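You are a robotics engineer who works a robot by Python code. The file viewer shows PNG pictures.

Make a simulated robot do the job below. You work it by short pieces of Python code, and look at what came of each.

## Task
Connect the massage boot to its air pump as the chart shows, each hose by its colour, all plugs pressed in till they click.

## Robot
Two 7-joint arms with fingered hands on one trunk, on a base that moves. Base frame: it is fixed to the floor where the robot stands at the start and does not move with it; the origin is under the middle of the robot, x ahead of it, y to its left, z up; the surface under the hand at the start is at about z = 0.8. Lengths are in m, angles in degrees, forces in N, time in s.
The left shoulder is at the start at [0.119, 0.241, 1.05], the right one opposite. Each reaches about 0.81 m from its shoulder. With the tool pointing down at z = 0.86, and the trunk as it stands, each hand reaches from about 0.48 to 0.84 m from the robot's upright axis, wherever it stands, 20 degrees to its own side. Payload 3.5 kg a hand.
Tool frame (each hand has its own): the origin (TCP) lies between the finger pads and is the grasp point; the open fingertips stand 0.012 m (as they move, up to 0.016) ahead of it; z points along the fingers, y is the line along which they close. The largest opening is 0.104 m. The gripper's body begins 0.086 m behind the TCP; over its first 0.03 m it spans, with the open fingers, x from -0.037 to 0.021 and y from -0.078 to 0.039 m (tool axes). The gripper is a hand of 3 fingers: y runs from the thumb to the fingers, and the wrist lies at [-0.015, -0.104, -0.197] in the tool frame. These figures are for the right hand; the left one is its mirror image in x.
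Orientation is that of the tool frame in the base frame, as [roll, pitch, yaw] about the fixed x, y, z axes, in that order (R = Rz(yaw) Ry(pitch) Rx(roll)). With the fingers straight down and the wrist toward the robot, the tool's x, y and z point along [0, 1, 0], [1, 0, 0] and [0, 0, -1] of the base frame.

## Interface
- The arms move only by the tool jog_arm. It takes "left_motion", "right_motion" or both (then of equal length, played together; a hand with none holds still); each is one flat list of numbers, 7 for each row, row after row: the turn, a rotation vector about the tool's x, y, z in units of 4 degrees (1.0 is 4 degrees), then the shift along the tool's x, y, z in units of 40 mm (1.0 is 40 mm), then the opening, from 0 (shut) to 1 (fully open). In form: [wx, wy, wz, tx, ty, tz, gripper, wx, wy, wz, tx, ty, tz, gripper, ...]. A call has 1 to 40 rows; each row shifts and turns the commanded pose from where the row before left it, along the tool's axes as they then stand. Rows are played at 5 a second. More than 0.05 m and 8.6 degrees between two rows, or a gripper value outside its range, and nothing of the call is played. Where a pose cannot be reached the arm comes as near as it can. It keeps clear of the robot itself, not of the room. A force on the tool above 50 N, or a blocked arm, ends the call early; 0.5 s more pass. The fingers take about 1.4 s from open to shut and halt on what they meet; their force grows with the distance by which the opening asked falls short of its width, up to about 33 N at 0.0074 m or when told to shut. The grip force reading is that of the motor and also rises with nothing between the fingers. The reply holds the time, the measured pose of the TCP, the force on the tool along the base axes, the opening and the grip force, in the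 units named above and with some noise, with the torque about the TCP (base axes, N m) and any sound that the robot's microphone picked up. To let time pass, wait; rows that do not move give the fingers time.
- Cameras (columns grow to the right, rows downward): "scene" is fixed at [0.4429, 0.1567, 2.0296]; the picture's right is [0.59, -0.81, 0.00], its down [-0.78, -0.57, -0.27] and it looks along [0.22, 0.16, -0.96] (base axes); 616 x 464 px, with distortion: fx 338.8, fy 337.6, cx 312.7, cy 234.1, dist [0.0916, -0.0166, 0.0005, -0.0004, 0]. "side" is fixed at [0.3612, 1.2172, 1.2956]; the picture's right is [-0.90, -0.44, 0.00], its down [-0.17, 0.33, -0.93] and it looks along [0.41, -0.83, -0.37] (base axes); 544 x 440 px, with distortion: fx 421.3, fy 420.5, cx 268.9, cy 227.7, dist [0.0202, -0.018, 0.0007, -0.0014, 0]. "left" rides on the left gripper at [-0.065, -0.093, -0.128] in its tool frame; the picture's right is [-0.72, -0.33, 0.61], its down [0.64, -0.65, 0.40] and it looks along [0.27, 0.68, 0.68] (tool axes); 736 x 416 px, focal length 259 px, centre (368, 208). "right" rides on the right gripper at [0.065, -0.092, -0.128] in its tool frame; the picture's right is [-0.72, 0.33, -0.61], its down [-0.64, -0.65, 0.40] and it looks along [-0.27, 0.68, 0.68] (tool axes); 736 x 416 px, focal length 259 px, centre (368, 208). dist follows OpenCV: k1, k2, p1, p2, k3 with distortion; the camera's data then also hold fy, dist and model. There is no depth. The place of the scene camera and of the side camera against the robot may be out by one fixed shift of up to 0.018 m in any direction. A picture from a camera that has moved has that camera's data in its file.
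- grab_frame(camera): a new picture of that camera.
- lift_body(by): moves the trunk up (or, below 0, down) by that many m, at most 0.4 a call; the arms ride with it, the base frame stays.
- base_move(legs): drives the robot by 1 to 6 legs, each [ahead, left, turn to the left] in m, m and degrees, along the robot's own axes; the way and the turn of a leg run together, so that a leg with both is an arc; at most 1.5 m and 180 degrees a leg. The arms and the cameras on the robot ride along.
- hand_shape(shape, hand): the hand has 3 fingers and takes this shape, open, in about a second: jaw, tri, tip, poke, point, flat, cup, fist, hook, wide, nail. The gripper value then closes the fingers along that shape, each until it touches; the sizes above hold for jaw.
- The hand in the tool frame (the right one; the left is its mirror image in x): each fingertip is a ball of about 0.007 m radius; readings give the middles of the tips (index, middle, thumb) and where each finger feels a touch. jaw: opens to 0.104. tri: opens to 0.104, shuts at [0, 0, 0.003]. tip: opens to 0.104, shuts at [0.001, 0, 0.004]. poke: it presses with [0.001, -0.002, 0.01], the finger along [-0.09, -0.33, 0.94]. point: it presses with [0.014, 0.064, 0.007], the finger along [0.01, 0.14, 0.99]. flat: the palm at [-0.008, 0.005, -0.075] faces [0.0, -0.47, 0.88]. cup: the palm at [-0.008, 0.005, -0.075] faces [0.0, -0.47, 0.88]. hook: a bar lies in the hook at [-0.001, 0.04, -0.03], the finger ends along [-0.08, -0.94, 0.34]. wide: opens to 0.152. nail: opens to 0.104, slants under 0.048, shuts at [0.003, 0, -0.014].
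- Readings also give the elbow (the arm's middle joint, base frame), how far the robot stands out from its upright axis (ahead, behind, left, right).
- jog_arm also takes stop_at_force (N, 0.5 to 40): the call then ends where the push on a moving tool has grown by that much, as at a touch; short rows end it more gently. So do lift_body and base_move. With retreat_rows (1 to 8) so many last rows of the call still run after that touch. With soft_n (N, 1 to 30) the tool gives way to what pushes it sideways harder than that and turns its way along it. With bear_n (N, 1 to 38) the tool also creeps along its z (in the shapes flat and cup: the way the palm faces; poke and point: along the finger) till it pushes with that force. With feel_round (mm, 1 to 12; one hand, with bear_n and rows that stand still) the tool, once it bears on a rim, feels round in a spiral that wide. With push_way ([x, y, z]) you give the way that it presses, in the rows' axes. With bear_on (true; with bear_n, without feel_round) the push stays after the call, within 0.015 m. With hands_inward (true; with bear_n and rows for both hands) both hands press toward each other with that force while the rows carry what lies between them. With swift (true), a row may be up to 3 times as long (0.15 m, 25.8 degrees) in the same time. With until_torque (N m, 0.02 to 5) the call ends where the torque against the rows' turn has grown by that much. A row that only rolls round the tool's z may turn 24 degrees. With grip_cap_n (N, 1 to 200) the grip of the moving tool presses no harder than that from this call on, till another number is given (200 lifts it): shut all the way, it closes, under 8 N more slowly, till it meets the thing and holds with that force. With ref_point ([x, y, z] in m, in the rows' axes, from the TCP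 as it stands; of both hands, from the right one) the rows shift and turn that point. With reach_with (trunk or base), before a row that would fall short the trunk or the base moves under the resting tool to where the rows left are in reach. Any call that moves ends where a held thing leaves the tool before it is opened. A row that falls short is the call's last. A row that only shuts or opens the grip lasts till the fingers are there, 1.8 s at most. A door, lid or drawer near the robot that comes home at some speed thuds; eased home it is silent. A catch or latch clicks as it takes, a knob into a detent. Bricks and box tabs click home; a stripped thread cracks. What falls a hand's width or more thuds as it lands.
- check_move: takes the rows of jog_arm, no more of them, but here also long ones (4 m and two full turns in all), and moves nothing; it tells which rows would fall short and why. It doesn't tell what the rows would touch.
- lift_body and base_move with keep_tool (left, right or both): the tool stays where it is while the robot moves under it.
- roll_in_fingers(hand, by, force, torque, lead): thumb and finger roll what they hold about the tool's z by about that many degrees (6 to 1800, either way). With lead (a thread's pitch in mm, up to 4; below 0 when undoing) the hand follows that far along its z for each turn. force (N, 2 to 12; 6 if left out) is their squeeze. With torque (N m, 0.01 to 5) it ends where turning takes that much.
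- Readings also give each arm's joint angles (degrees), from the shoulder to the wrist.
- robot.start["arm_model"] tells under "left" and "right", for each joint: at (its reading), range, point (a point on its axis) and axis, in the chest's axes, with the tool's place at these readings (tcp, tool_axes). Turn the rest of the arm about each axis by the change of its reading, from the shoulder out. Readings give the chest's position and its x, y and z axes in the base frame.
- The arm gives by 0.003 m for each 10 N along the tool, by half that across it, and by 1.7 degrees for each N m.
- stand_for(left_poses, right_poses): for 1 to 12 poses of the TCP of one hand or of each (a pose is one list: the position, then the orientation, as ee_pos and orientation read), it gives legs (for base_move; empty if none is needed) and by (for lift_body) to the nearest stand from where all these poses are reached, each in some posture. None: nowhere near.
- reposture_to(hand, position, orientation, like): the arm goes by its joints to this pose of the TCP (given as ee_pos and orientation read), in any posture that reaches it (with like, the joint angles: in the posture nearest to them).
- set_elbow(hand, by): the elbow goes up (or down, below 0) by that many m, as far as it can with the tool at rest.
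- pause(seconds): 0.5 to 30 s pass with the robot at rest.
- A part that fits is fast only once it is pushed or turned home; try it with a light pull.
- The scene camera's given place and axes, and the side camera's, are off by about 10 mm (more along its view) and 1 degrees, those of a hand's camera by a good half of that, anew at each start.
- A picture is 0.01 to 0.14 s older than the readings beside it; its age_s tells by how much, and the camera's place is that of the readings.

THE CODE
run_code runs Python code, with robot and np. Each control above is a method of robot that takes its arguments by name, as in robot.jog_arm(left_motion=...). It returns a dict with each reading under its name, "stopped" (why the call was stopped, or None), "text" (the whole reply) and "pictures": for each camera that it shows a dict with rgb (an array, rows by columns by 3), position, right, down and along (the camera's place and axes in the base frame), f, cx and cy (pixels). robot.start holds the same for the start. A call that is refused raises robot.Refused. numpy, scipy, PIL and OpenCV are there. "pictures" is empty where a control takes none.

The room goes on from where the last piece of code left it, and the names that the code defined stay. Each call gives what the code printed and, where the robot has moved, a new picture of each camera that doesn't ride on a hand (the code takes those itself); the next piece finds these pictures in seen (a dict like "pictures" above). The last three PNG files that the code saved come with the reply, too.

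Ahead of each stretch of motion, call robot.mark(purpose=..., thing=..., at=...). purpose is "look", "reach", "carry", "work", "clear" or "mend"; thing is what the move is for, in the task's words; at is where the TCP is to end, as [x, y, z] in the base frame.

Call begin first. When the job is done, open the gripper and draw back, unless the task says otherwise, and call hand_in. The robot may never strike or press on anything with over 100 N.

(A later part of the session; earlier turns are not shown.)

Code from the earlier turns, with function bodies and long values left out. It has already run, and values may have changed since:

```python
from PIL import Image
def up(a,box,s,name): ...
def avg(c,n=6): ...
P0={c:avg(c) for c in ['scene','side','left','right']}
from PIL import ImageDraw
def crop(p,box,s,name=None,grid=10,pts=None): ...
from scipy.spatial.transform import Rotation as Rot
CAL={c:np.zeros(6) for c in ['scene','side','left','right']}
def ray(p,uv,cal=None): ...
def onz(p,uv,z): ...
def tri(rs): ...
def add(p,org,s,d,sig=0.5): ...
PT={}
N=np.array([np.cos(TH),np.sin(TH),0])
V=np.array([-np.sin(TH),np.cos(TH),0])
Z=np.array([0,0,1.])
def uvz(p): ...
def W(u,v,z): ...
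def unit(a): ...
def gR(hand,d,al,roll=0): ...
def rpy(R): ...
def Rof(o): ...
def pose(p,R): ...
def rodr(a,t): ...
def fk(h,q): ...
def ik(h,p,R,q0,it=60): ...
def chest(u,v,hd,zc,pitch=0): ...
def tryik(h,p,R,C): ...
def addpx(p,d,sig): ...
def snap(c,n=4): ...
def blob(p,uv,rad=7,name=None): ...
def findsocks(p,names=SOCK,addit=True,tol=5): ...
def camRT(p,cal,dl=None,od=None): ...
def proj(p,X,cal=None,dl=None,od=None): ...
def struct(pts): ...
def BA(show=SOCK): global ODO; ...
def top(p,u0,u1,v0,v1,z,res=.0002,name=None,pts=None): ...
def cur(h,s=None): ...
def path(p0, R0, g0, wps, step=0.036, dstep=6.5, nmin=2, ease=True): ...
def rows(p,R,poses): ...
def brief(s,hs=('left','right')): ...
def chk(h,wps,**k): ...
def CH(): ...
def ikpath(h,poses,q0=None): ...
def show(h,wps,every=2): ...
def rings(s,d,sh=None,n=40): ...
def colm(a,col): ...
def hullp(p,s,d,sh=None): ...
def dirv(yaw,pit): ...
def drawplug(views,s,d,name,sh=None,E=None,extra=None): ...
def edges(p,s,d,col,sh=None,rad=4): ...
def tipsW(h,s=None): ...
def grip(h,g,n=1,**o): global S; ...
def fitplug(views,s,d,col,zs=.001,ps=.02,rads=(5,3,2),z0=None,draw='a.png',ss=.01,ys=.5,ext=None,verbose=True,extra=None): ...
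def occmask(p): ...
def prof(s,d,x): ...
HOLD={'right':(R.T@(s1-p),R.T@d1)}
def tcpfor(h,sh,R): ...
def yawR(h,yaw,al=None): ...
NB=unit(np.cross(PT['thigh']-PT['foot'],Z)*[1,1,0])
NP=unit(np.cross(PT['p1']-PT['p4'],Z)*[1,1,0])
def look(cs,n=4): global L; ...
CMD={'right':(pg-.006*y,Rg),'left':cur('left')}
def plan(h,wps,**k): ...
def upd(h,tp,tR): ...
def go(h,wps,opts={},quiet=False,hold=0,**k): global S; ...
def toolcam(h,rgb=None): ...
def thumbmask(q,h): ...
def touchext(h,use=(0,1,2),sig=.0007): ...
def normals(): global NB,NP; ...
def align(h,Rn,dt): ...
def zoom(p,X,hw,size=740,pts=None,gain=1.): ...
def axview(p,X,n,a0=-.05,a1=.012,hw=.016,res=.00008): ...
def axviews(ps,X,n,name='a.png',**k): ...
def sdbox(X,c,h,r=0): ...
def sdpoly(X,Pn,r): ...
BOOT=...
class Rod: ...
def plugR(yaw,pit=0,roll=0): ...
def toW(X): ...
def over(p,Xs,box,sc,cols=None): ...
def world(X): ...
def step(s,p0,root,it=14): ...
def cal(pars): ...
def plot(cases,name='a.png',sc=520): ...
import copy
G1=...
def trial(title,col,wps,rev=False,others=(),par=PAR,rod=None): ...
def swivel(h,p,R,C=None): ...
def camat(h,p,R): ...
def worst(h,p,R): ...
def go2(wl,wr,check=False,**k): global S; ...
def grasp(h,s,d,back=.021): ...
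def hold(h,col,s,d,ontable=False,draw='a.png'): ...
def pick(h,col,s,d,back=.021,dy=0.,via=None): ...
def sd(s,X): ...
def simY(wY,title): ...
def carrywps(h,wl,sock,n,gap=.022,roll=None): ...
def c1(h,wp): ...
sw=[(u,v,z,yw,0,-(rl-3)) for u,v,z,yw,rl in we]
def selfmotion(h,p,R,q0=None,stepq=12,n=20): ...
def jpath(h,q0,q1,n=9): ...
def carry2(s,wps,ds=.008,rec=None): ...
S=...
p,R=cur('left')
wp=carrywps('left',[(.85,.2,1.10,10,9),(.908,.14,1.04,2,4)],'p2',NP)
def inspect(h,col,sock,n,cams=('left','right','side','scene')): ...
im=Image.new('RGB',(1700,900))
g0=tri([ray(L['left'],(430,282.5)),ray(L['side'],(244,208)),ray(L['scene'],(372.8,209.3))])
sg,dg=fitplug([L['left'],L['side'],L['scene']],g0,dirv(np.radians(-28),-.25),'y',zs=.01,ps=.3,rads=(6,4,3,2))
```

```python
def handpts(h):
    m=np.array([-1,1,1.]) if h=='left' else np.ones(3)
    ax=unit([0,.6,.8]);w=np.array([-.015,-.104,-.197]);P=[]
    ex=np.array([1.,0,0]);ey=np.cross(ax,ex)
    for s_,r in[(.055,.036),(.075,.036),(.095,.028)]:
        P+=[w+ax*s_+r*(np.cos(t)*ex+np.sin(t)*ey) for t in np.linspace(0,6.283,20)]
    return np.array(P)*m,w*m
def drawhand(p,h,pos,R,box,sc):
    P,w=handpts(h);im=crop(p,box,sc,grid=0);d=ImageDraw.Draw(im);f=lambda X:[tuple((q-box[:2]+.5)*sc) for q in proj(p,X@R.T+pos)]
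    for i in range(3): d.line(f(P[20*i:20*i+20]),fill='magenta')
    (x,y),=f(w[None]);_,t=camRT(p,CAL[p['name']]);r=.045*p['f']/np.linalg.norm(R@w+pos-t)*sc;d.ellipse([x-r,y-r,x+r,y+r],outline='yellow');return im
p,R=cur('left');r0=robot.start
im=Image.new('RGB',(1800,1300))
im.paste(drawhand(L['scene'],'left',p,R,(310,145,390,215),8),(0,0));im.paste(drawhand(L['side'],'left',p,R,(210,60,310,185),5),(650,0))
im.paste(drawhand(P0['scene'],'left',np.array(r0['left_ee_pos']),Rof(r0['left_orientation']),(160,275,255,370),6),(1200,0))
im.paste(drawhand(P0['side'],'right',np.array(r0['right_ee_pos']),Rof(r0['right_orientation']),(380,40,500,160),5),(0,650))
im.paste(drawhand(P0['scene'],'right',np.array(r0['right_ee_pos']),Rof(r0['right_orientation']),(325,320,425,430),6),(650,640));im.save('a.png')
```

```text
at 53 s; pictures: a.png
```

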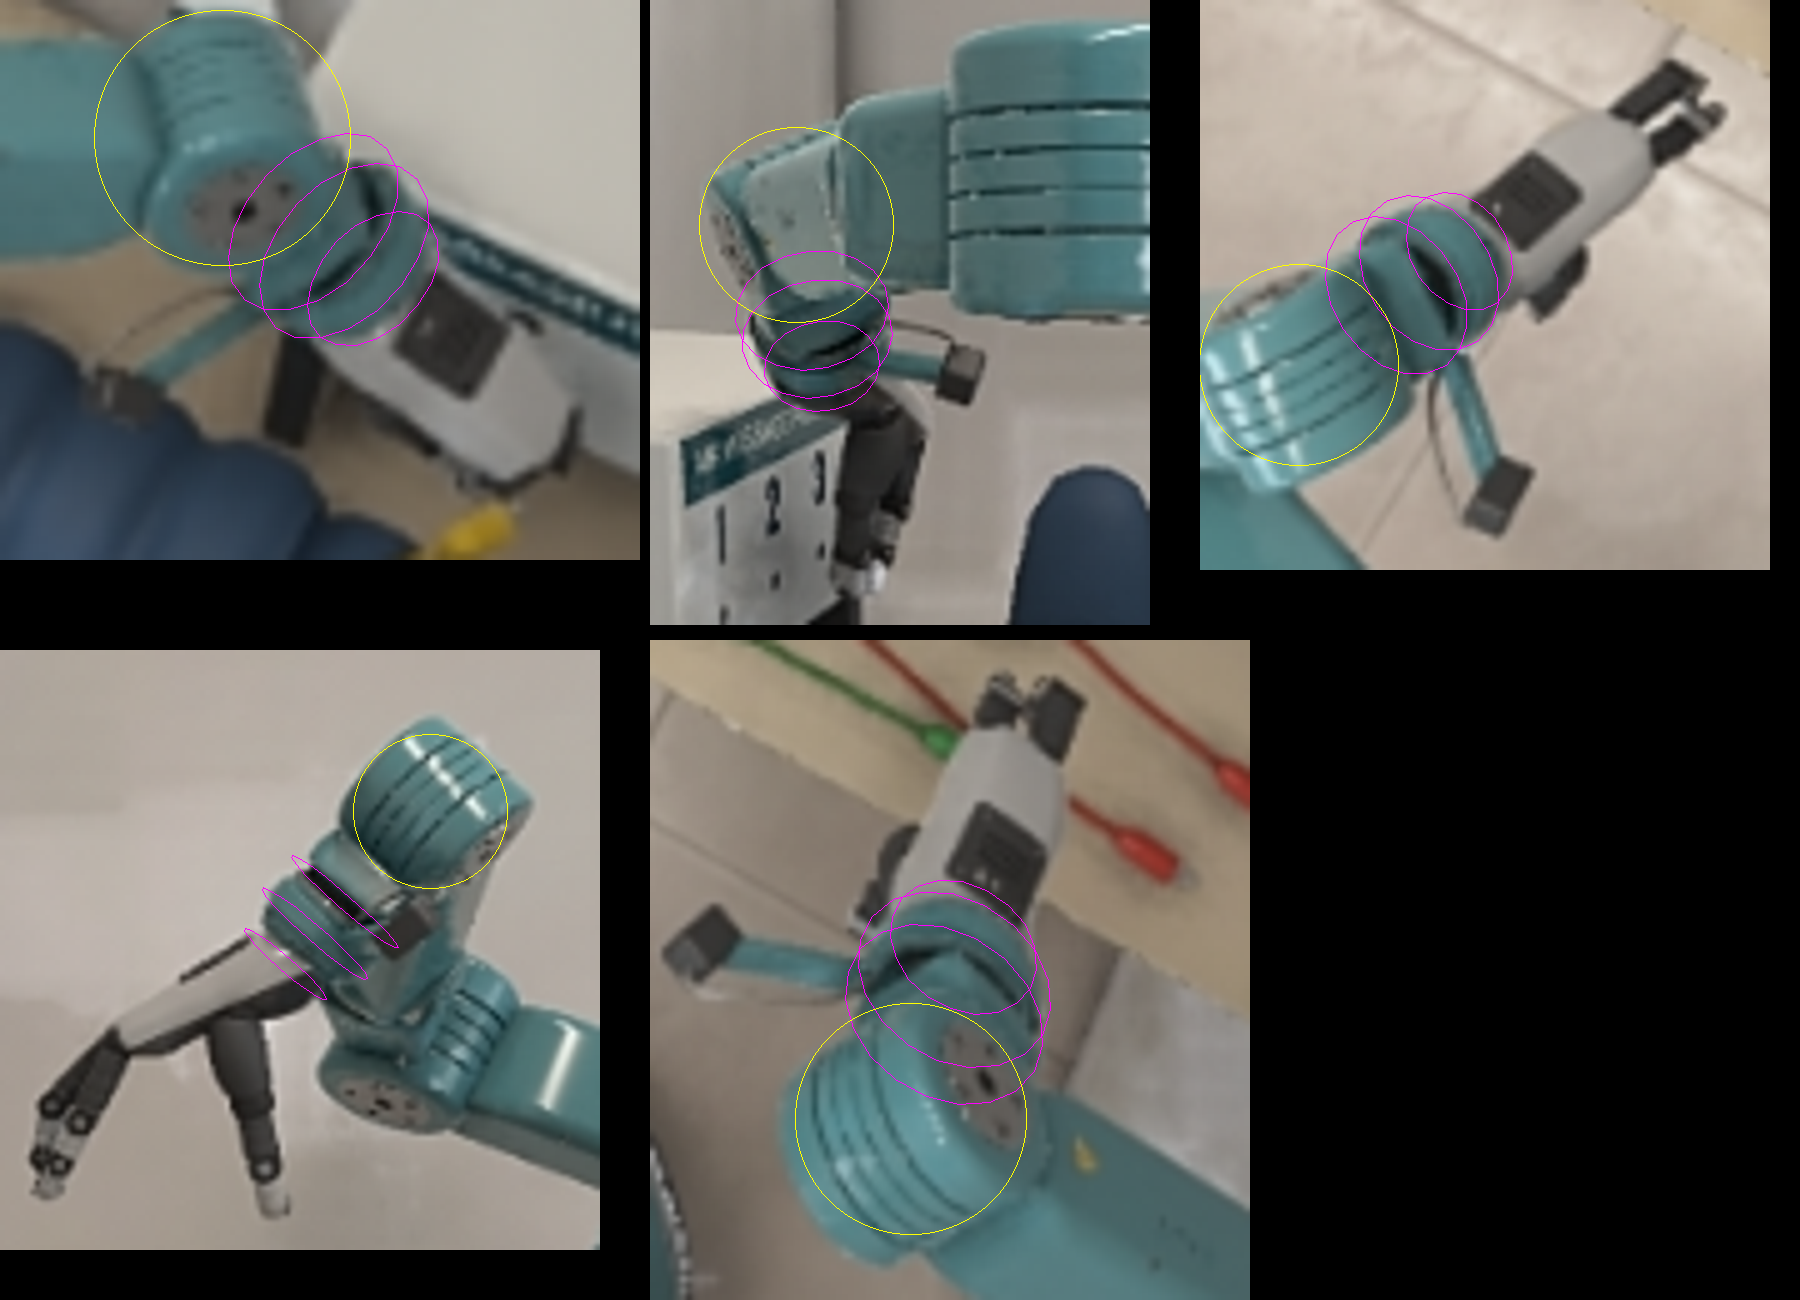

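```python
def bodypts(h,p,R,P=None,q=None):
    m=np.array([-1,1,1.]) if h=='left' else np.ones(3)
    A,w=handpts(h)
    B=[[x,y,z] for x in(-.034,.021) for y,z in[(-.06,-.09),(-.05,-.116),(.0,-.116),(.039,-.086),(.04,-.06)]]+[[x,y,z] for x in(-.026,.022) for y,z in[(.05,-.04),(.04,-.015)]]+[[x,y,z] for x in(-.018,.014) for y,z in[(.03,.008),(-.035,.008),(-.055,-.05)]]
    B+=[[.065+a,-.092+b,-.128+c] for a in(-.015,.02) for b in(-.02,.015) for c in(-.02,.015)]
    X=np.vstack([A,np.array(B)*m])@R.T+p
    if q is not None:
        C=CH();_,_,P,Ax=fk(h,q);w=C[1]@P[5]+C[0];a=C[1]@Ax[5];e1=unit(np.cross(a,Z));e2=np.cross(a,e1)
        X=np.vstack([X]+[w+s_*a+.038*(np.cos(t)*e1+np.sin(t)*e2) for s_ in(-.045,0,.045) for t in np.linspace(0,6.28,16)])
    return X@np.array([N,V,Z]).T
def clear(h,p,R,q=None):
    X=bodypts(h,p,R,q=q)
    return sdbox(X,np.array([1.034,.063,1.042]),np.array([.08,.182,.067]))[0].min(),sdpoly(X,BOOT[0]+[-.003,0,0],BOOT[1]+.008)[0].min()
qn=np.array(S['left_joint angles']);C=CH()
for ar in(26,30,34,38):
  for dyaw in(0,10):
    for roll in(0,12,24):
        a=uvz(dg);dd=dirv(np.arctan2(a[1],a[0])+np.radians(dyaw),np.arcsin(a[2]));R=gR('left',dd,ar,roll);p=sg-.018*dg
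        q,e,m,_=ik('left',C[1].T@(p-C[0]),C[1].T@R,qn,it=30)
        print(ar,dyaw,roll,'clear pump %.3f boot %.3f'%clear('left',p,R,q),'e %.3f m %.0f'%(e,m),np.round(q))
```

```text
26 0 0 clear pump -0.041 boot 0.008 e 0.018 m 1 [  82.   -8.  -74.    3.  109.  -84. -109.]
26 0 12 clear pump -0.029 boot 0.004 e 0.014 m 0 [  83.  -12.  -79.    2.  103.  -83. -108.]
26 0 24 clear pump -0.014 boot 0.002 e 0.011 m 3 [  84.  -15.  -85.    5.   96.  -82. -105.]
26 10 0 clear pump -0.030 boot 0.011 e 0.000 m 17 [ 79.  -0. -70.  19. 104. -76. -93.]
26 10 12 clear pump -0.024 boot 0.007 e 0.001 m 9 [ 82.  -7. -78.  11. 100. -78. -94.]
26 10 24 clear pump -0.015 boot 0.004 e 0.005 m 14 [ 83.  -9. -84.  17.  94. -79. -89.]
30 0 0 clear pump -0.032 boot 0.008 e 0.003 m 10 [  80.   -3.  -69.   12.  104.  -80. -107.]
30 0 12 clear pump -0.023 boot 0.004 e 0.000 m 17 [  81.   -4.  -78.   19.  100.  -78. -102.]
30 0 24 clear pump -0.012 boot 0.000 e 0.000 m 18 [ 83.  -5. -85.  25.  95. -78. -97.]
30 10 0 clear pump -0.028 boot 0.011 e 0.000 m 31 [ 76.   8. -72.  37. 103. -70. -86.]
30 10 12 clear pump -0.016 boot 0.007 e 0.000 m 27 [ 80.   4. -80.  35.  99. -72. -84.]
30 10 24 clear pump -0.010 boot 0.002 e 0.000 m 21 [ 83.  -2. -85.  31.  94. -75. -84.]
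34 0 0 clear pump -0.027 boot 0.008 e 0.000 m 29 [ 76.   6. -71.  32. 104. -74. -99.]
34 0 12 clear pump -0.018 boot 0.004 e 0.000 m 28 [ 80.   5. -79.  37. 100. -73. -96.]
34 0 24 clear pump -0.004 boot -0.001 e 0.000 m 25 [ 82.   2. -86.  39.  94. -74. -92.]
34 10 0 clear pump -0.024 boot 0.011 e 0.000 m 36 [ 75.  13. -73.  47. 102. -65. -83.]
34 10 12 clear pump -0.016 boot 0.007 e 0.000 m 32 [ 79.   9. -81.  45.  98. -67. -81.]
34 10 24 clear pump -0.001 boot 0.001 e 0.000 m 27 [ 82.   4. -87.  43.  92. -71. -80.]
38 0 0 clear pump -0.023 boot 0.008 e 0.000 m 35 [ 74.  12. -71.  43. 103. -69. -97.]
38 0 12 clear pump -0.016 boot 0.004 e 0.000 m 33 [ 78.  10. -80.  46.  99. -69. -94.]
38 0 24 clear pump -0.003 boot -0.003 e 0.000 m 30 [ 82.   7. -86.  48.  93. -70. -90.]
38 10 0 clear pump -0.016 boot 0.011 e 0.000 m 40 [ 74.  17. -75.  54. 101. -60. -82.]
38 10 12 clear pump -0.005 boot 0.006 e 0.000 m 36 [ 79.  13. -82.  53.  96. -63. -79.]
38 10 24 clear pump -0.000 boot -0.001 e 0.000 m 31 [ 82.   8. -87.  51.  90. -67. -78.]
at 53 s; pictures: none, as the robot has not moved
```

```python
qr=np.array([75,5,-80,60,90,-55,-50.])
for ar in(14,20,26):
  for dyaw in(0,):
    for roll in(0,12,24,36):
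        a=uvz(dg);dd=dirv(np.arctan2(a[1],a[0])+np.radians(dyaw),np.arcsin(a[2]));R=gR('right',dd,ar,roll);p=sg-.0185*dg
        q,e,m,_=ik('right',C[1].T@(p-C[0]),C[1].T@R,qr,it=30)
        print(ar,dyaw,roll,'clear pump %.3f boot %.3f'%clear('right',p,R,q),'e %.3f m %.0f'%(e,m),np.round(q))
for ar in(14,20,26):
    for roll in(3,20,35):
        R=gR('right',NP,ar,roll);p=PT['p2']-.0185*NP;q,e,m,_=ik('right',C[1].T@(p-C[0]),C[1].T@R,qr,it=30)
        print('p2',ar,roll,'clear pump %.3f boot %.3f'%clear('right',p,R,q),'e %.3f m %.0f'%(e,m),np.round(q))
```

```text
14 0 0 clear pump -0.023 boot 0.007 e 0.000 m 13 [ 77. -10. -68.  18.  96. -60. -50.]
14 0 12 clear pump -0.016 boot 0.002 e 0.000 m 28 [ 69.   5. -66.  45.  93. -49. -40.]
14 0 24 clear pump -0.007 boot -0.002 e 0.000 m 33 [ 61.  10. -61.  56.  94. -39. -41.]
14 0 36 clear pump -0.001 boot -0.003 e 0.000 m 35 [ 51.  12. -52.  61.  98. -32. -51.]
20 0 0 clear pump -0.017 boot 0.006 e 0.000 m 22 [ 75.  -1. -74.  39.  89. -54. -37.]
20 0 12 clear pump -0.009 boot 0.002 e 0.000 m 31 [ 69.   8. -71.  55.  86. -43. -31.]
20 0 24 clear pump -0.004 boot -0.002 e 0.000 m 37 [ 62.  14. -68.  63.  86. -32. -31.]
20 0 36 clear pump -0.001 boot -0.003 e 0.000 m 39 [ 53.  16. -62.  68.  91. -22. -39.]
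26 0 0 clear pump -0.009 boot 0.006 e 0.000 m 26 [ 75.   3. -77.  49.  81. -50. -29.]
26 0 12 clear pump -0.005 boot 0.001 e 0.000 m 34 [ 70.  11. -76.  62.  77. -39. -21.]
26 0 24 clear pump 0.000 boot -0.002 e 0.000 m 39 [ 64.  16. -74.  69.  72. -27. -16.]
26 0 36 clear pump 0.002 boot -0.003 e 0.000 m 41 [ 56.  18. -70.  73.  67. -15. -13.]
p2 14 3 clear pump -0.002 boot 0.091 e 0.000 m 19 [ 83.  -4. -69.  37.  96. -64. -72.]
p2 14 20 clear pump -0.002 boot 0.088 e 0.000 m 23 [ 75.   0. -56.  39. 102. -62. -81.]
p2 14 35 clear pump -0.002 boot 0.083 e 0.000 m 22 [ 69.  -1. -41.  33. 107. -66. -94.]
p2 20 3 clear pump -0.001 boot 0.091 e 0.000 m 25 [ 81.   2. -71.  50.  92. -57. -66.]
p2 20 20 clear pump -0.001 boot 0.088 e 0.000 m 28 [ 71.   5. -58.  52.  99. -54. -77.]
p2 20 35 clear pump -0.001 boot 0.083 e 0.000 m 26 [ 63.   3. -43.  48. 105. -57. -91.]
p2 26 3 clear pump -0.001 boot 0.091 e 0.000 m 29 [ 79.   6. -73.  60.  86. -51. -62.]
p2 26 20 clear pump -0.001 boot 0.088 e 0.000 m 32 [ 69.   9. -61.  61.  96. -47. -75.]
p2 26 35 clear pump -0.001 boot 0.078 e 0.000 m 30 [ 59.   7. -45.  57. 104. -50. -89.]
at 53 s; pictures: none, as the robot has not moved
```

```python
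def chain(a,n=4): 
    a=np.array(a);return np.vstack([np.linspace(a[i],a[i+1],n) for i in range(len(a)-1)])
HS=np.vstack([chain([(-.018,.021,-.076,.01),(-.016,.045,-.032,.0095),(-.013,.037,-.01,.009),(-.011,.023,.005,.0075)]),chain([(.013,.021,-.076,.01),(.009,.04,-.028,.0095),(.007,.034,-.008,.009),(.006,.023,.005,.0075)]),
  chain([(0,-.04,-.085,.015),(0,-.038,-.04,.011),(0,-.031,-.012,.009),(0,-.025,.004,.0085)]),chain([(-.018,.021,-.076,.011),(-.021,-.03,-.108,.016)]),chain([(.012,.021,-.076,.011),(.005,-.03,-.108,.016)]),[(.068,-.095,-.131,.022)]])
def clear(h,p,R,q=None,parts=False):
    m=np.array([-1,1,1.]) if h=='left' else np.ones(3);A,w=handpts(h)
    X=np.vstack([HS[:,:3]*m,A])@R.T+p;r=np.r_[HS[:,3],np.zeros(len(A))]
    if q is not None:
        C=CH();_,_,P,Ax=fk(h,q);w=C[1]@P[5]+C[0];a=C[1]@Ax[5];e1=unit(np.cross(a,Z));e2=np.cross(a,e1)
        X=np.vstack([X]+[w+s_*a+.038*(np.cos(t)*e1+np.sin(t)*e2) for s_ in(-.045,0,.045) for t in np.linspace(0,6.28,16)]);r=np.r_[r,np.zeros(48)]
    X=X@np.array([N,V,Z]).T
    a=sdbox(X,np.array([1.034,.063,1.042]),np.array([.08,.182,.067]))[0]-r;b=sdpoly(X,*BOOT2)[0]-r
    return (a.min(),b.min(),a.argmin(),b.argmin()) if parts else (a.min(),b.min())
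BOOT2=(np.array([[.843,.53,.88],[.843,.36,.878],[.843,.18,.872],[.843,0,.866],[.843,-.17,.86],[.843,-.19,.95]]),np.array([.078,.07,.06,.05,.04]))
pts=[W(.843+.06*np.cos(t),v,.87+.06*np.sin(t)) for v in(.03,.09,.15) for t in np.linspace(-.5,3.6,24)]
im=Image.new('RGB',(1800,800));im.paste(crop(L['left'],(380,130,680,360),2.4,pts=proj(L['left'],np.array(pts))),(0,0));im.paste(crop(L['right'],(290,10,460,180),3,pts=proj(L['right'],np.array(pts))),(730,0));im.paste(crop(L['scene'],(325,190,405,270),6.5,pts=proj(L['scene'],np.array(pts))),(1260,0));im.save('a.png')
for ar in(20,26,32):
  for dyaw in(0,10):
    for roll in(8,18,28):
        a=uvz(dg);dd=dirv(np.arctan2(a[1],a[0])+np.radians(dyaw),np.arcsin(a[2]));R=gR('right',dd,ar,roll);p=sg-.019*dg
        q,e,m,_=ik('right',C[1].T@(p-C[0]),C[1].T@R,qr,it=30)
        print(ar,dyaw,roll,'clear pump %.3f boot %.3f (%d %d)'%clear('right',p,R,q,True),'m %.0f'%m)
```

```text
20 0 8 clear pump -0.002 boot 0.006 (2 35) m 29
20 0 18 clear pump -0.002 boot 0.003 (2 35) m 34
20 0 28 clear pump 0.001 boot 0.001 (3 34) m 38
20 10 8 clear pump -0.001 boot 0.009 (1 35) m 23
20 10 18 clear pump -0.001 boot 0.006 (2 35) m 29
20 10 28 clear pump 0.001 boot 0.004 (2 35) m 32
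26 0 8 clear pump -0.001 boot 0.006 (2 35) m 31
26 0 18 clear pump 0.001 boot 0.004 (2 35) m 37
26 0 28 clear pump 0.001 boot 0.001 (3 33) m 40
26 10 8 clear pump 0.002 boot 0.009 (2 35) m 28
26 10 18 clear pump 0.003 boot 0.006 (2 35) m 33
26 10 28 clear pump 0.002 boot 0.004 (3 34) m 36
32 0 8 clear pump 0.003 boot 0.006 (2 35) m 33
32 0 18 clear pump 0.004 boot 0.004 (3 35) m 38
32 0 28 clear pump 0.002 boot 0.001 (3 31) m 40
32 10 8 clear pump 0.007 boot 0.010 (2 35) m 31
32 10 18 clear pump 0.006 boot 0.007 (3 35) m 36
32 10 28 clear pump 0.004 boot 0.004 (3 33) m 39
at 53 s; pictures: a.png
```

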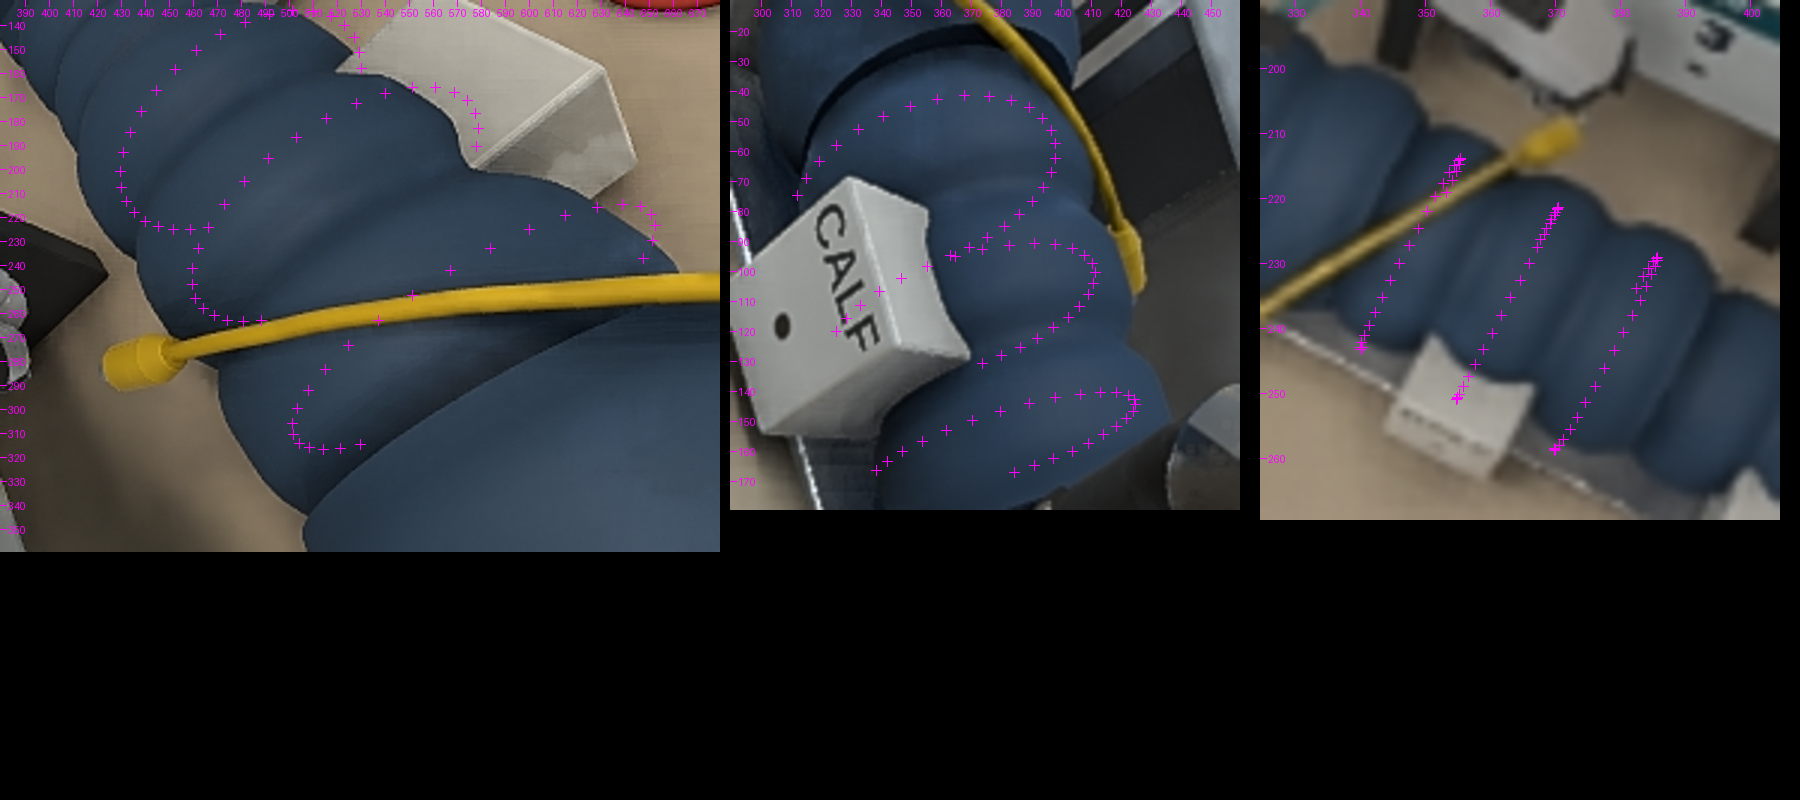

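```python
BOOT=(np.array([[.85,.53,.888],[.85,.36,.88],[.85,.18,.872],[.85,0,.864],[.85,-.17,.858],[.85,-.19,.95]]),np.array([.08,.072,.063,.055,.04]));BOOT2=BOOT
FL=np.diag([-1,-1,1.])
def flip(r,col,rev,par):
    n=Rod(col,rev=rev,**par);n.R=np.concatenate([r.R[-2::-1],[r.root]])@FL;n.root=r.R[-1]@FL;n.X=n.nodes(r.X[-2],n.R);n.others=r.others;return n
sB_,dB_=fitplug([L['side'],L['scene']],onz(L['side'],(355,405),.809),dirv(np.radians(112),0),'y',zs=.0005,ps=.005,z0=.809,rads=(5,3,2),draw=None)
def movedto(r,sh,yaw,n=12):
    d=-r.root[:,0];y0=np.arctan2(d[1],d[0]);p0=r.X[0].copy();R0=r.root.copy();dd=np.array([np.cos(np.radians(yaw)),np.sin(np.radians(yaw)),0])
    c=np.cross(d,dd);rv=unit(c)*np.arcsin(np.linalg.norm(c))
    for t in np.linspace(0,1,n): r.step(p0+(sh-.033*dd-p0)*t,Rot.from_rotvec(rv*t).as_matrix()@R0)
def carryrel(s,wps,ds=.008,rec=None,settle=10):
    d=-s.root[:,0];R0=plugR(np.degrees(np.arctan2(d[1],d[0])));E0=s.root.copy()
    for q,Q,_ in path(s.X[0]+.033*d,R0,0,[(np.array(w[:3]),plugR(*w[3:]),0) for w in wps],step=ds,dstep=2.5,ease=False):
        E=Q@R0.T@E0;s.step(q+.033*E[:,0],E)
        if rec is not None: rec.append(s.X.copy())
    for i in range(settle): s.step(s.X[0],s.root)
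    return s
PARS=[dict(Lg=.18,mp=.3,mu=.9),dict(Lg=.18,mp=.15,mu=.7),dict(Lg=.21,mp=.25,mu=.9)];YB=[]
for par in PARS:
    r=Rod('y',**par);r.others=[G1.X];r.carry(sw[:4]+[(.81,.307,1.105,21,0,-11),(.85,.2,1.10,10,0,-6),(.93,.132,1.011,0),(.94,.115,.96,-20,-15),(.933,.1025,.915,-30,-23)],settle=3)
    n=flip(r,'y',True,par);movedto(n,uvz(sB_),np.degrees(np.arctan2(dB_@V,dB_@N)));print(n.free());YB.append(n)
im=Image.new('RGB',(1700,1100));im.paste(over(L['side'],[r.X for r in YB],(220,160,420,435),4),(0,0));im.paste(over(L['scene'],[r.X for r in YB],(205,180,385,300),5),(800,0));im.save('a.png')
```

```text
shoulder [0.5579 0.633  0.809 ] yaw 115.6 pitch 0.0 sd [0.0007 0.0009 0.0005] [1.9 0.3] n [32, 0] rms 0.33
free plug [0.93  0.099 0.926] yaw -35 pitch -13
free plug [0.906 0.092 0.952] yaw -36 pitch 6
free plug [0.909 0.091 0.948] yaw -36 pitch 4
at 53 s; pictures: a.png
```

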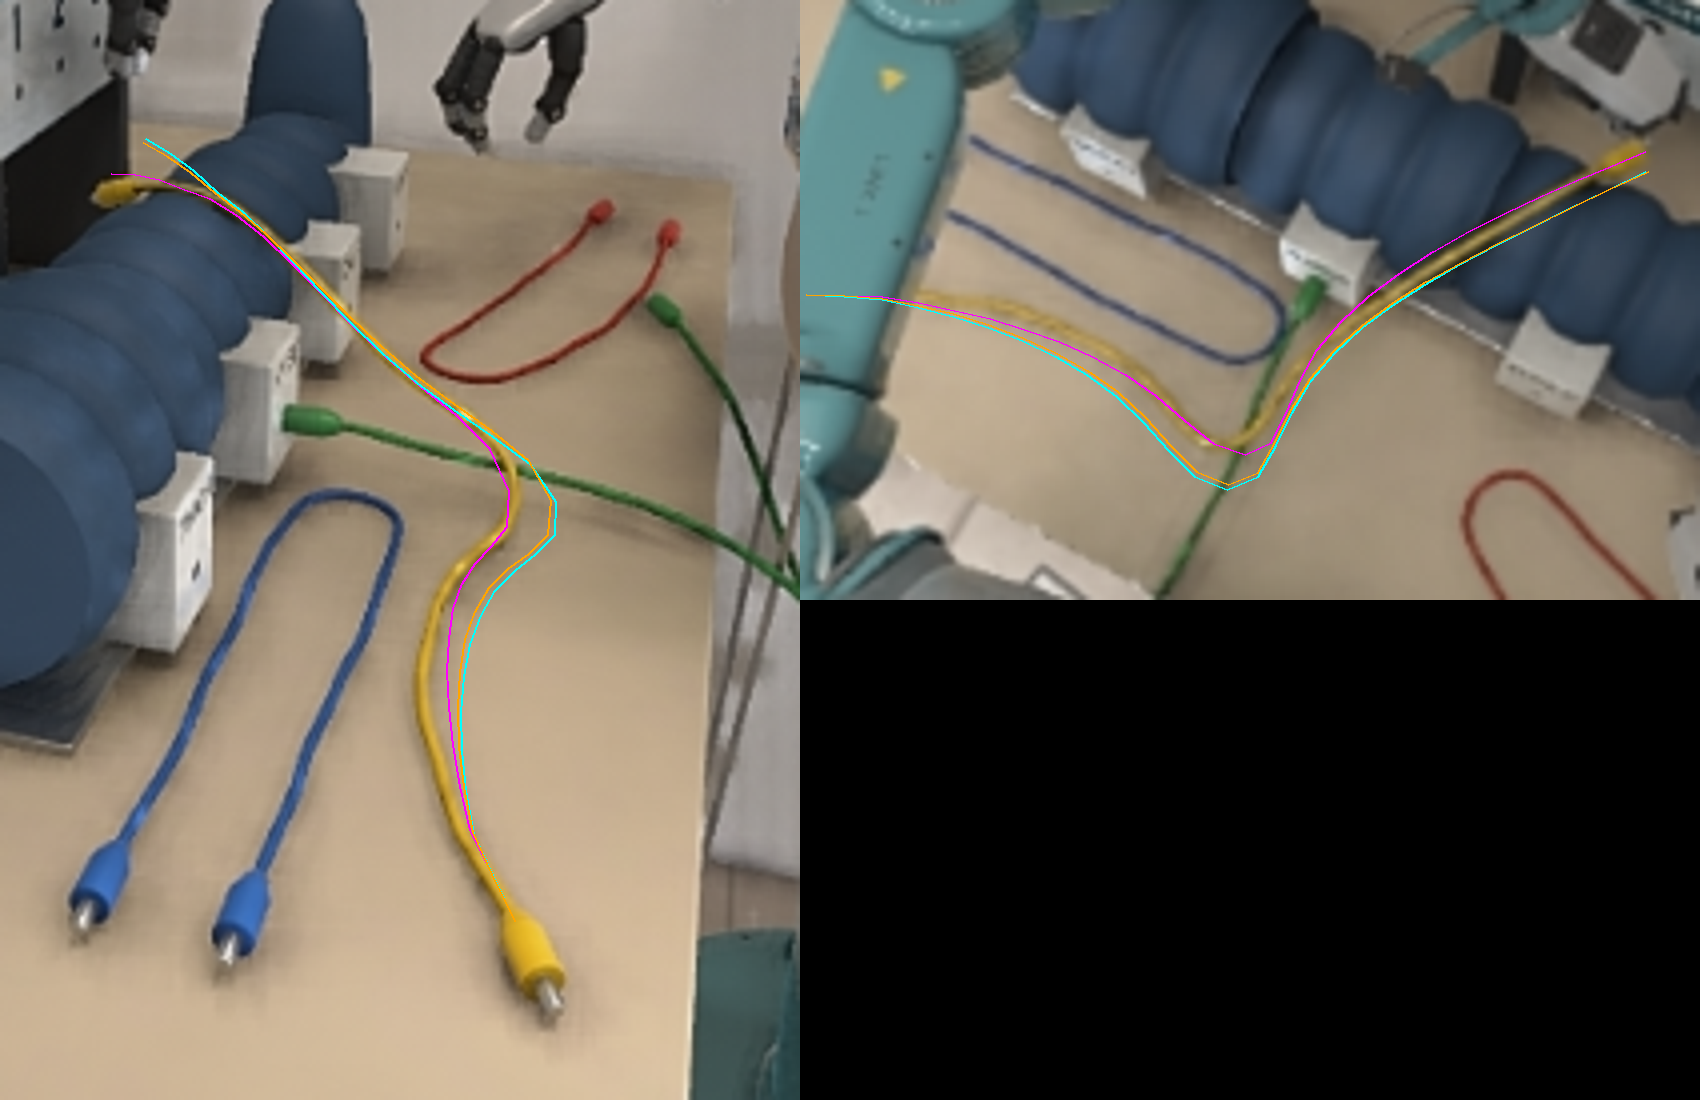

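```python
PAR=dict(Lg=.18,mp=.38,mu=.9)
r=Rod('y',**PAR);r.others=[G1.X];r.carry(sw[:4]+[(.81,.307,1.105,21,0,-11),(.85,.2,1.10,10,0,-6),(.93,.132,1.011,0),(.94,.115,.96,-20,-15),(.933,.1025,.915,-30,-23)],settle=3)
n=flip(r,'y',True,PAR);movedto(n,uvz(sB_),115.6);print(n.free());YB=[n,YB[0]]
end=[(.727,.09,.865,1),(.758,.087,.843,0)]
PV={'low direct':[(.56,.63,.86,113),(.62,.42,.92,60),(.68,.22,.92,20)],
'near robot':[(.56,.63,.86,113),(.56,.45,.90,65),(.60,.22,.90,25),(.67,.11,.88,6)],
'high':[(.56,.63,.87,113),(.62,.48,1.0,60),(.68,.25,1.02,20),(.71,.11,.94,4)],
'early yaw':[(.56,.63,.86,113),(.64,.50,.93,40),(.69,.28,.93,0),(.71,.13,.90,-5)],
'late yaw':[(.56,.63,.86,113),(.60,.45,.92,85),(.66,.22,.92,55),(.71,.11,.89,20)],
'pull back':[(.56,.63,.86,113),(.57,.66,.93,80),(.64,.45,.95,40),(.69,.22,.93,12)]}
cs=[];RES={}
for k,w in PV.items():
    r=copy.deepcopy(YB[0]);rec=[];carryrel(r,w+end,rec=rec);r2=carryrel(copy.deepcopy(YB[1]),w+end);print(k,r.free(),'|',r2.free());RES[k]=r
    cs.append((k,[('g',G1.X,3)]+[('y',X,1) for X in rec[::10]]+[('y',r.X,3)]))
plot(cs)
```

```text
free plug [0.926 0.096 0.916] yaw -38 pitch -20
low direct free plug [0.908 0.195 0.941] yaw 46 pitch -1 | free plug [0.833 0.148 0.943] yaw 58 pitch 22
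near robot free plug [0.908 0.193 0.941] yaw 45 pitch -0 | free plug [0.833 0.148 0.943] yaw 58 pitch 22
high free plug [0.87  0.157 0.946] yaw 50 pitch 11 | free plug [0.793 0.128 0.912] yaw 56 pitch 16
early yaw free plug [0.858 0.152 0.947] yaw 51 pitch 15 | free plug [0.859 0.152 0.947] yaw 33 pitch 21
late yaw free plug [0.911 0.2   0.939] yaw 47 pitch -2 | free plug [0.853 0.17  0.951] yaw 58 pitch 17
pull back free plug [0.945 0.122 0.926] yaw -5 pitch -4 | free plug [0.791 0.131 0.91 ] yaw 56 pitch 13
at 53 s; pictures: a.png
```

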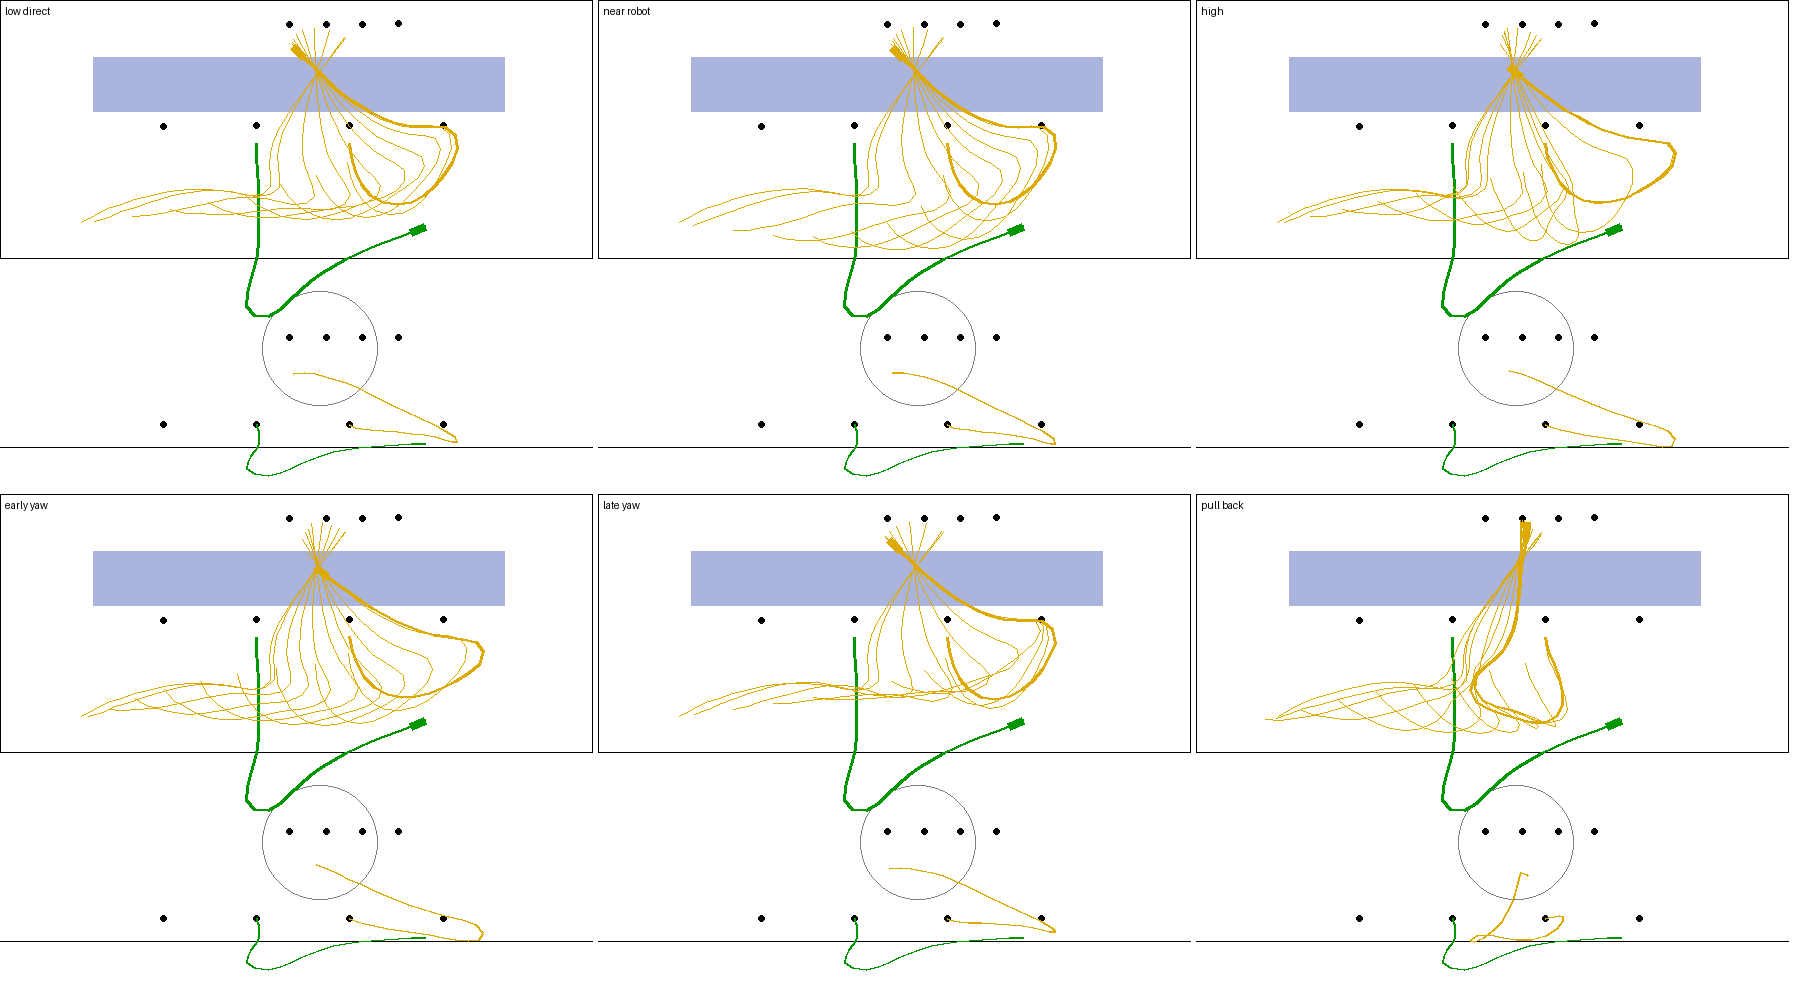

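```python
AL=16
def grasp(h,s,d,back=.0192):
    d=unit(d*[1,1,0]);R=gR(h,d,AL,3 if h=='right' else -3);p=s-back*d;p[2]=.8122;return p,R
pg,Rg=grasp('left',sB_,dB_);c0,Rc=CMD['left']
wl=[(W(.84,.22,1.04),gR('left',dirv(np.radians(15),0),12,-3),.3),(W(.70,.45,.99),gR('left',dirv(np.radians(60),0),14,-3),.3),(W(.59,.60,.89),gR('left',dirv(np.radians(105),0),16,-3),.3),(pg+.035*Z,Rg,.3)]
HOLD['left']=(np.array([.0175,-.0015,.0092]),unit([.961,0,.276]))
wB=[(.56,.63,.85,113,3),(.62,.43,.915,62,15),(.68,.22,.915,22,12),(.727,.095,.865,2,4)]
def c2(h,*wpl):
    p,R=CMD[h];ps=[]
    for w in wpl:
        ps+=path(p,R,0,w,step=.048,dstep=8.4,ease=False);p,R=w[-1][:2]
    print(len(ps),robot.check_move(**{h+'_motion':rows(*CMD[h],ps[:40])})['text'].split('\n')[0][:200])
c2('left',wl,[(pg,Rg,0)],carrywps('left',wB,'calf',NB,.019));show('left',wl,3)
```

```text
33 left hand would fall short: row 7, 8, 9, 10, 21, 22, 23, 24 (row 7: joint 4 at its end (1 is at the shoulder); short by 0.024 m and 4.0 degrees; another posture of the arm reaches the last pose; with 
1 [0.902  0.14   1.0204] [ 88.  32. -85.  80. 101. -52. -42.] e 0.000 m 55 elbow [0.7026 0.4702 1.217 ]
4 [0.8444 0.2139 1.0399] [ 81.  51. -76. 110.  80. -54. -13.] e 0.000 m 34 elbow [0.6519 0.5602 1.2071]
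7 [0.7883 0.3017 1.0315] [ 73.  71. -72. 132.  64. -55.  10.] e 0.000 m 12 elbow [0.5722 0.6311 1.2132]
10 [0.7371 0.3903 1.0097] [ 61.  93. -71. 144.  48. -48.  28.] e 0.006 m 0 elbow [0.4755 0.6707 1.2521]
13 [0.6853 0.4721 0.9815] [ 53. 111. -81. 144.  21. -41.  56.] e 0.065 m 0 elbow [0.4013 0.6699 1.3107]
16 [0.6387 0.5433 0.9448] [ 44. 117. -92. 144.  -6. -46.  87.] e 0.048 m 0 elbow [0.3895 0.6629 1.3355]
19 [0.5939 0.5967 0.895 ] [ 28. 110. -95. 142. -18. -61. 113.] e 0.000 m 2 elbow [0.4278 0.6684 1.3191]
22 [0.5662 0.6157 0.8472] [ 17. 100. -91. 135. -17. -70. 126.] e 0.000 m 9 elbow [0.4549 0.6731 1.2747]
at 53 s; pictures: scene, side
```

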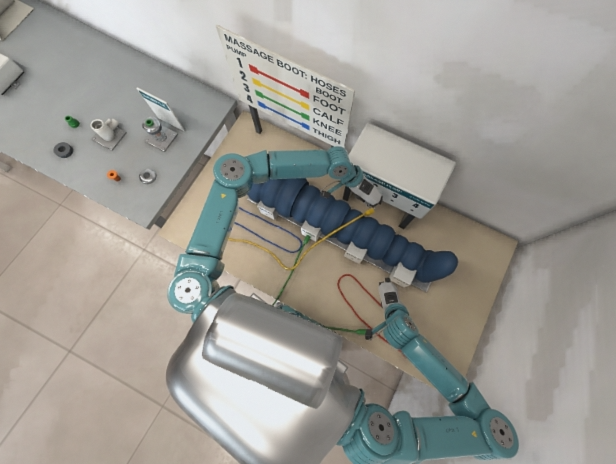

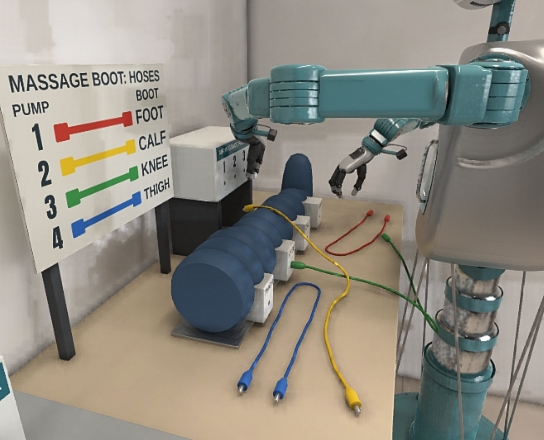

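```python
def hp(h,u,v,z,yaw,g,roll=3,al=None): return (W(u,v,z),gR(h,dirv(np.radians(yaw),0),AL if al is None else al,roll if h=='right' else -roll),g)
wl=[hp('left',.82,.19,1.02,5,.3,6),hp('left',.72,.34,.96,15,.3,10),hp('left',.67,.50,.905,45,.3,8),hp('left',.605,.60,.86,90,.3),(pg+.03*Z,Rg,.3)]
wB=[(.562,.632,.835,110,3),(.65,.55,.875,62,8),(.70,.36,.915,22,12),(.715,.16,.905,5,8),(.732,.092,.858,0,4)]
c2('left',wl,[(pg,Rg,0)],carrywps('left',wB,'calf',NB,.019));show('left',wl,3)
for rr in YB:
    r=copy.deepcopy(rr);rec=[];carryrel(r,[(u,v,z,yw,0,-(rl-3)) for u,v,z,yw,rl in wB]+[(.758,.087,.843,0)],rec=rec);print(r.free())
plot([('',[('g',G1.X,3)]+[('y',X,1) for X in rec[::10]]+[('y',r.X,3)])],sc=700)
```

```text
39 every row is in reach
1 [0.8986 0.1366 1.0177] [ 87.  32. -85.  81. 101. -51. -42.] e 0.000 m 55 elbow [0.7023 0.4704 1.2149]
4 [0.8195 0.1904 1.02  ] [ 77.  52. -77. 115.  76. -48. -19.] e 0.000 m 29 elbow [0.6465 0.5622 1.1901]
7 [0.7573 0.269  0.993 ] [ 62.  72. -72. 132.  68. -39. -14.] e 0.000 m 12 elbow [0.5596 0.6349 1.1945]
10 [0.7135 0.3557 0.9543] [ 46.  93. -73. 137.  61. -18. -14.] e 0.000 m 7 elbow [0.4754 0.6707 1.2463]
13 [0.6862 0.4516 0.9223] [  59.  106. -100.  135.   11.   -8.   34.] e 0.000 m 9 elbow [0.4135 0.6751 1.2783]
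16 [0.6578 0.5247 0.8951] [  66.  112. -116.  132.  -33.  -15.   82.] e 0.000 m 12 elbow [0.3762 0.6717 1.2838]
19 [0.6313 0.5727 0.8756] [ 30. 108. -96. 132. -45. -37. 112.] e 0.000 m 12 elbow [0.428  0.67   1.3114]
22 [0.6039 0.6006 0.8594] [ 19. 105. -91. 133. -32. -53. 117.] e 0.000 m 11 elbow [0.4477 0.6707 1.3008]
25 [0.5752 0.6136 0.8459] [ 14. 101. -89. 134. -21. -67. 124.] e 0.000 m 10 elbow [0.4566 0.6726 1.278 ]
27 [0.5662 0.6157 0.8422] [ 13.  99. -88. 135. -17. -70. 127.] e 0.000 m 9 elbow [0.4589 0.6729 1.2702]
free plug [0.902 0.19  0.944] yaw 46 pitch 2
free plug [0.808 0.133 0.926] yaw 56 pitch 18
at 53 s; pictures: scene, side, a.png
```

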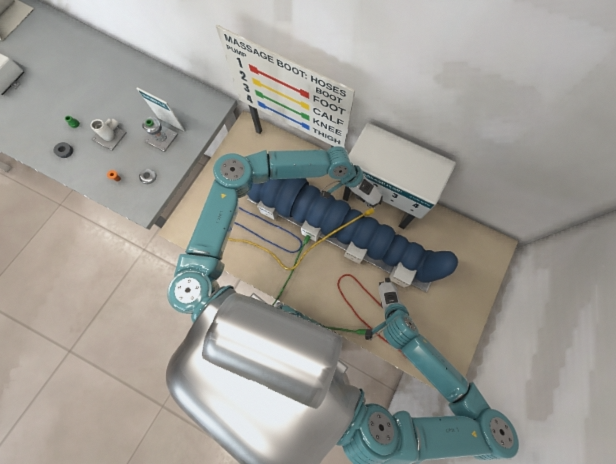

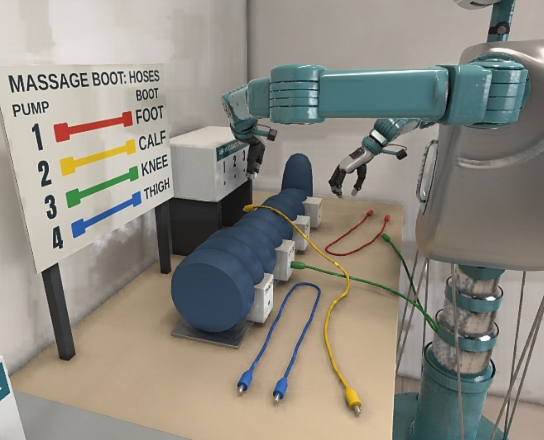

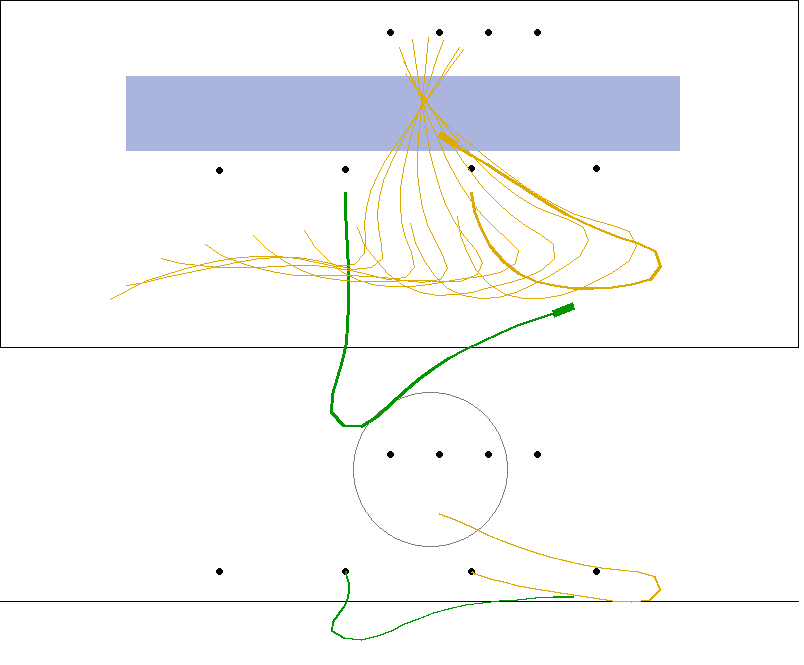

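```python
robot.mark(purpose='reach',thing='other yellow hose plug',at=[float(a) for a in pg])
go('left',wl,step=.038,dstep=7.5)
look(['left','side'])
thumbmask(L['left'],'left')
s1,d1=fitplug([L['left'],L['side']],sB_,dB_,'y',zs=.0004,ps=.005,z0=.809,rads=(8,5,3,2))
pg,Rg=grasp('left',s1,d1);c2('left',[(pg,Rg,0)],carrywps('left',wB,'calf',NB,.019))
```

```text
t 60.2 stopped None
left uvz [0.5651 0.6147 0.842 ] rpy [176.8, -15.8, 124.9] F(uvz) [-0.5  0.3 -0.8] w 0.0317 gf 0.0 
   tips [[-0.0052, 0.0226, 0.0047], [0.0112, 0.0232, 0.0046], [0.0001, -0.0238, 0.0025]] q [-44.3, 4.2, 38.4, 134.4, 7.1, -56.4, 12.6] elbow [0.2126 0.4449 1.0384]
  > left joints allow a turn about the tool's z of: [220.0, -10.0]
   err [-0.0011 -0.001  -0.0002] [-0.1  -0.16  0.05]
shoulder [0.5579 0.6336 0.8096] yaw 117.6 pitch -0.1 sd [0.0002 0.0003 0.0002] [0.7 0.3] n [64, 35] rms 0.40
20 every row is in reach
at 60 s; pictures: scene, side, a.png
```

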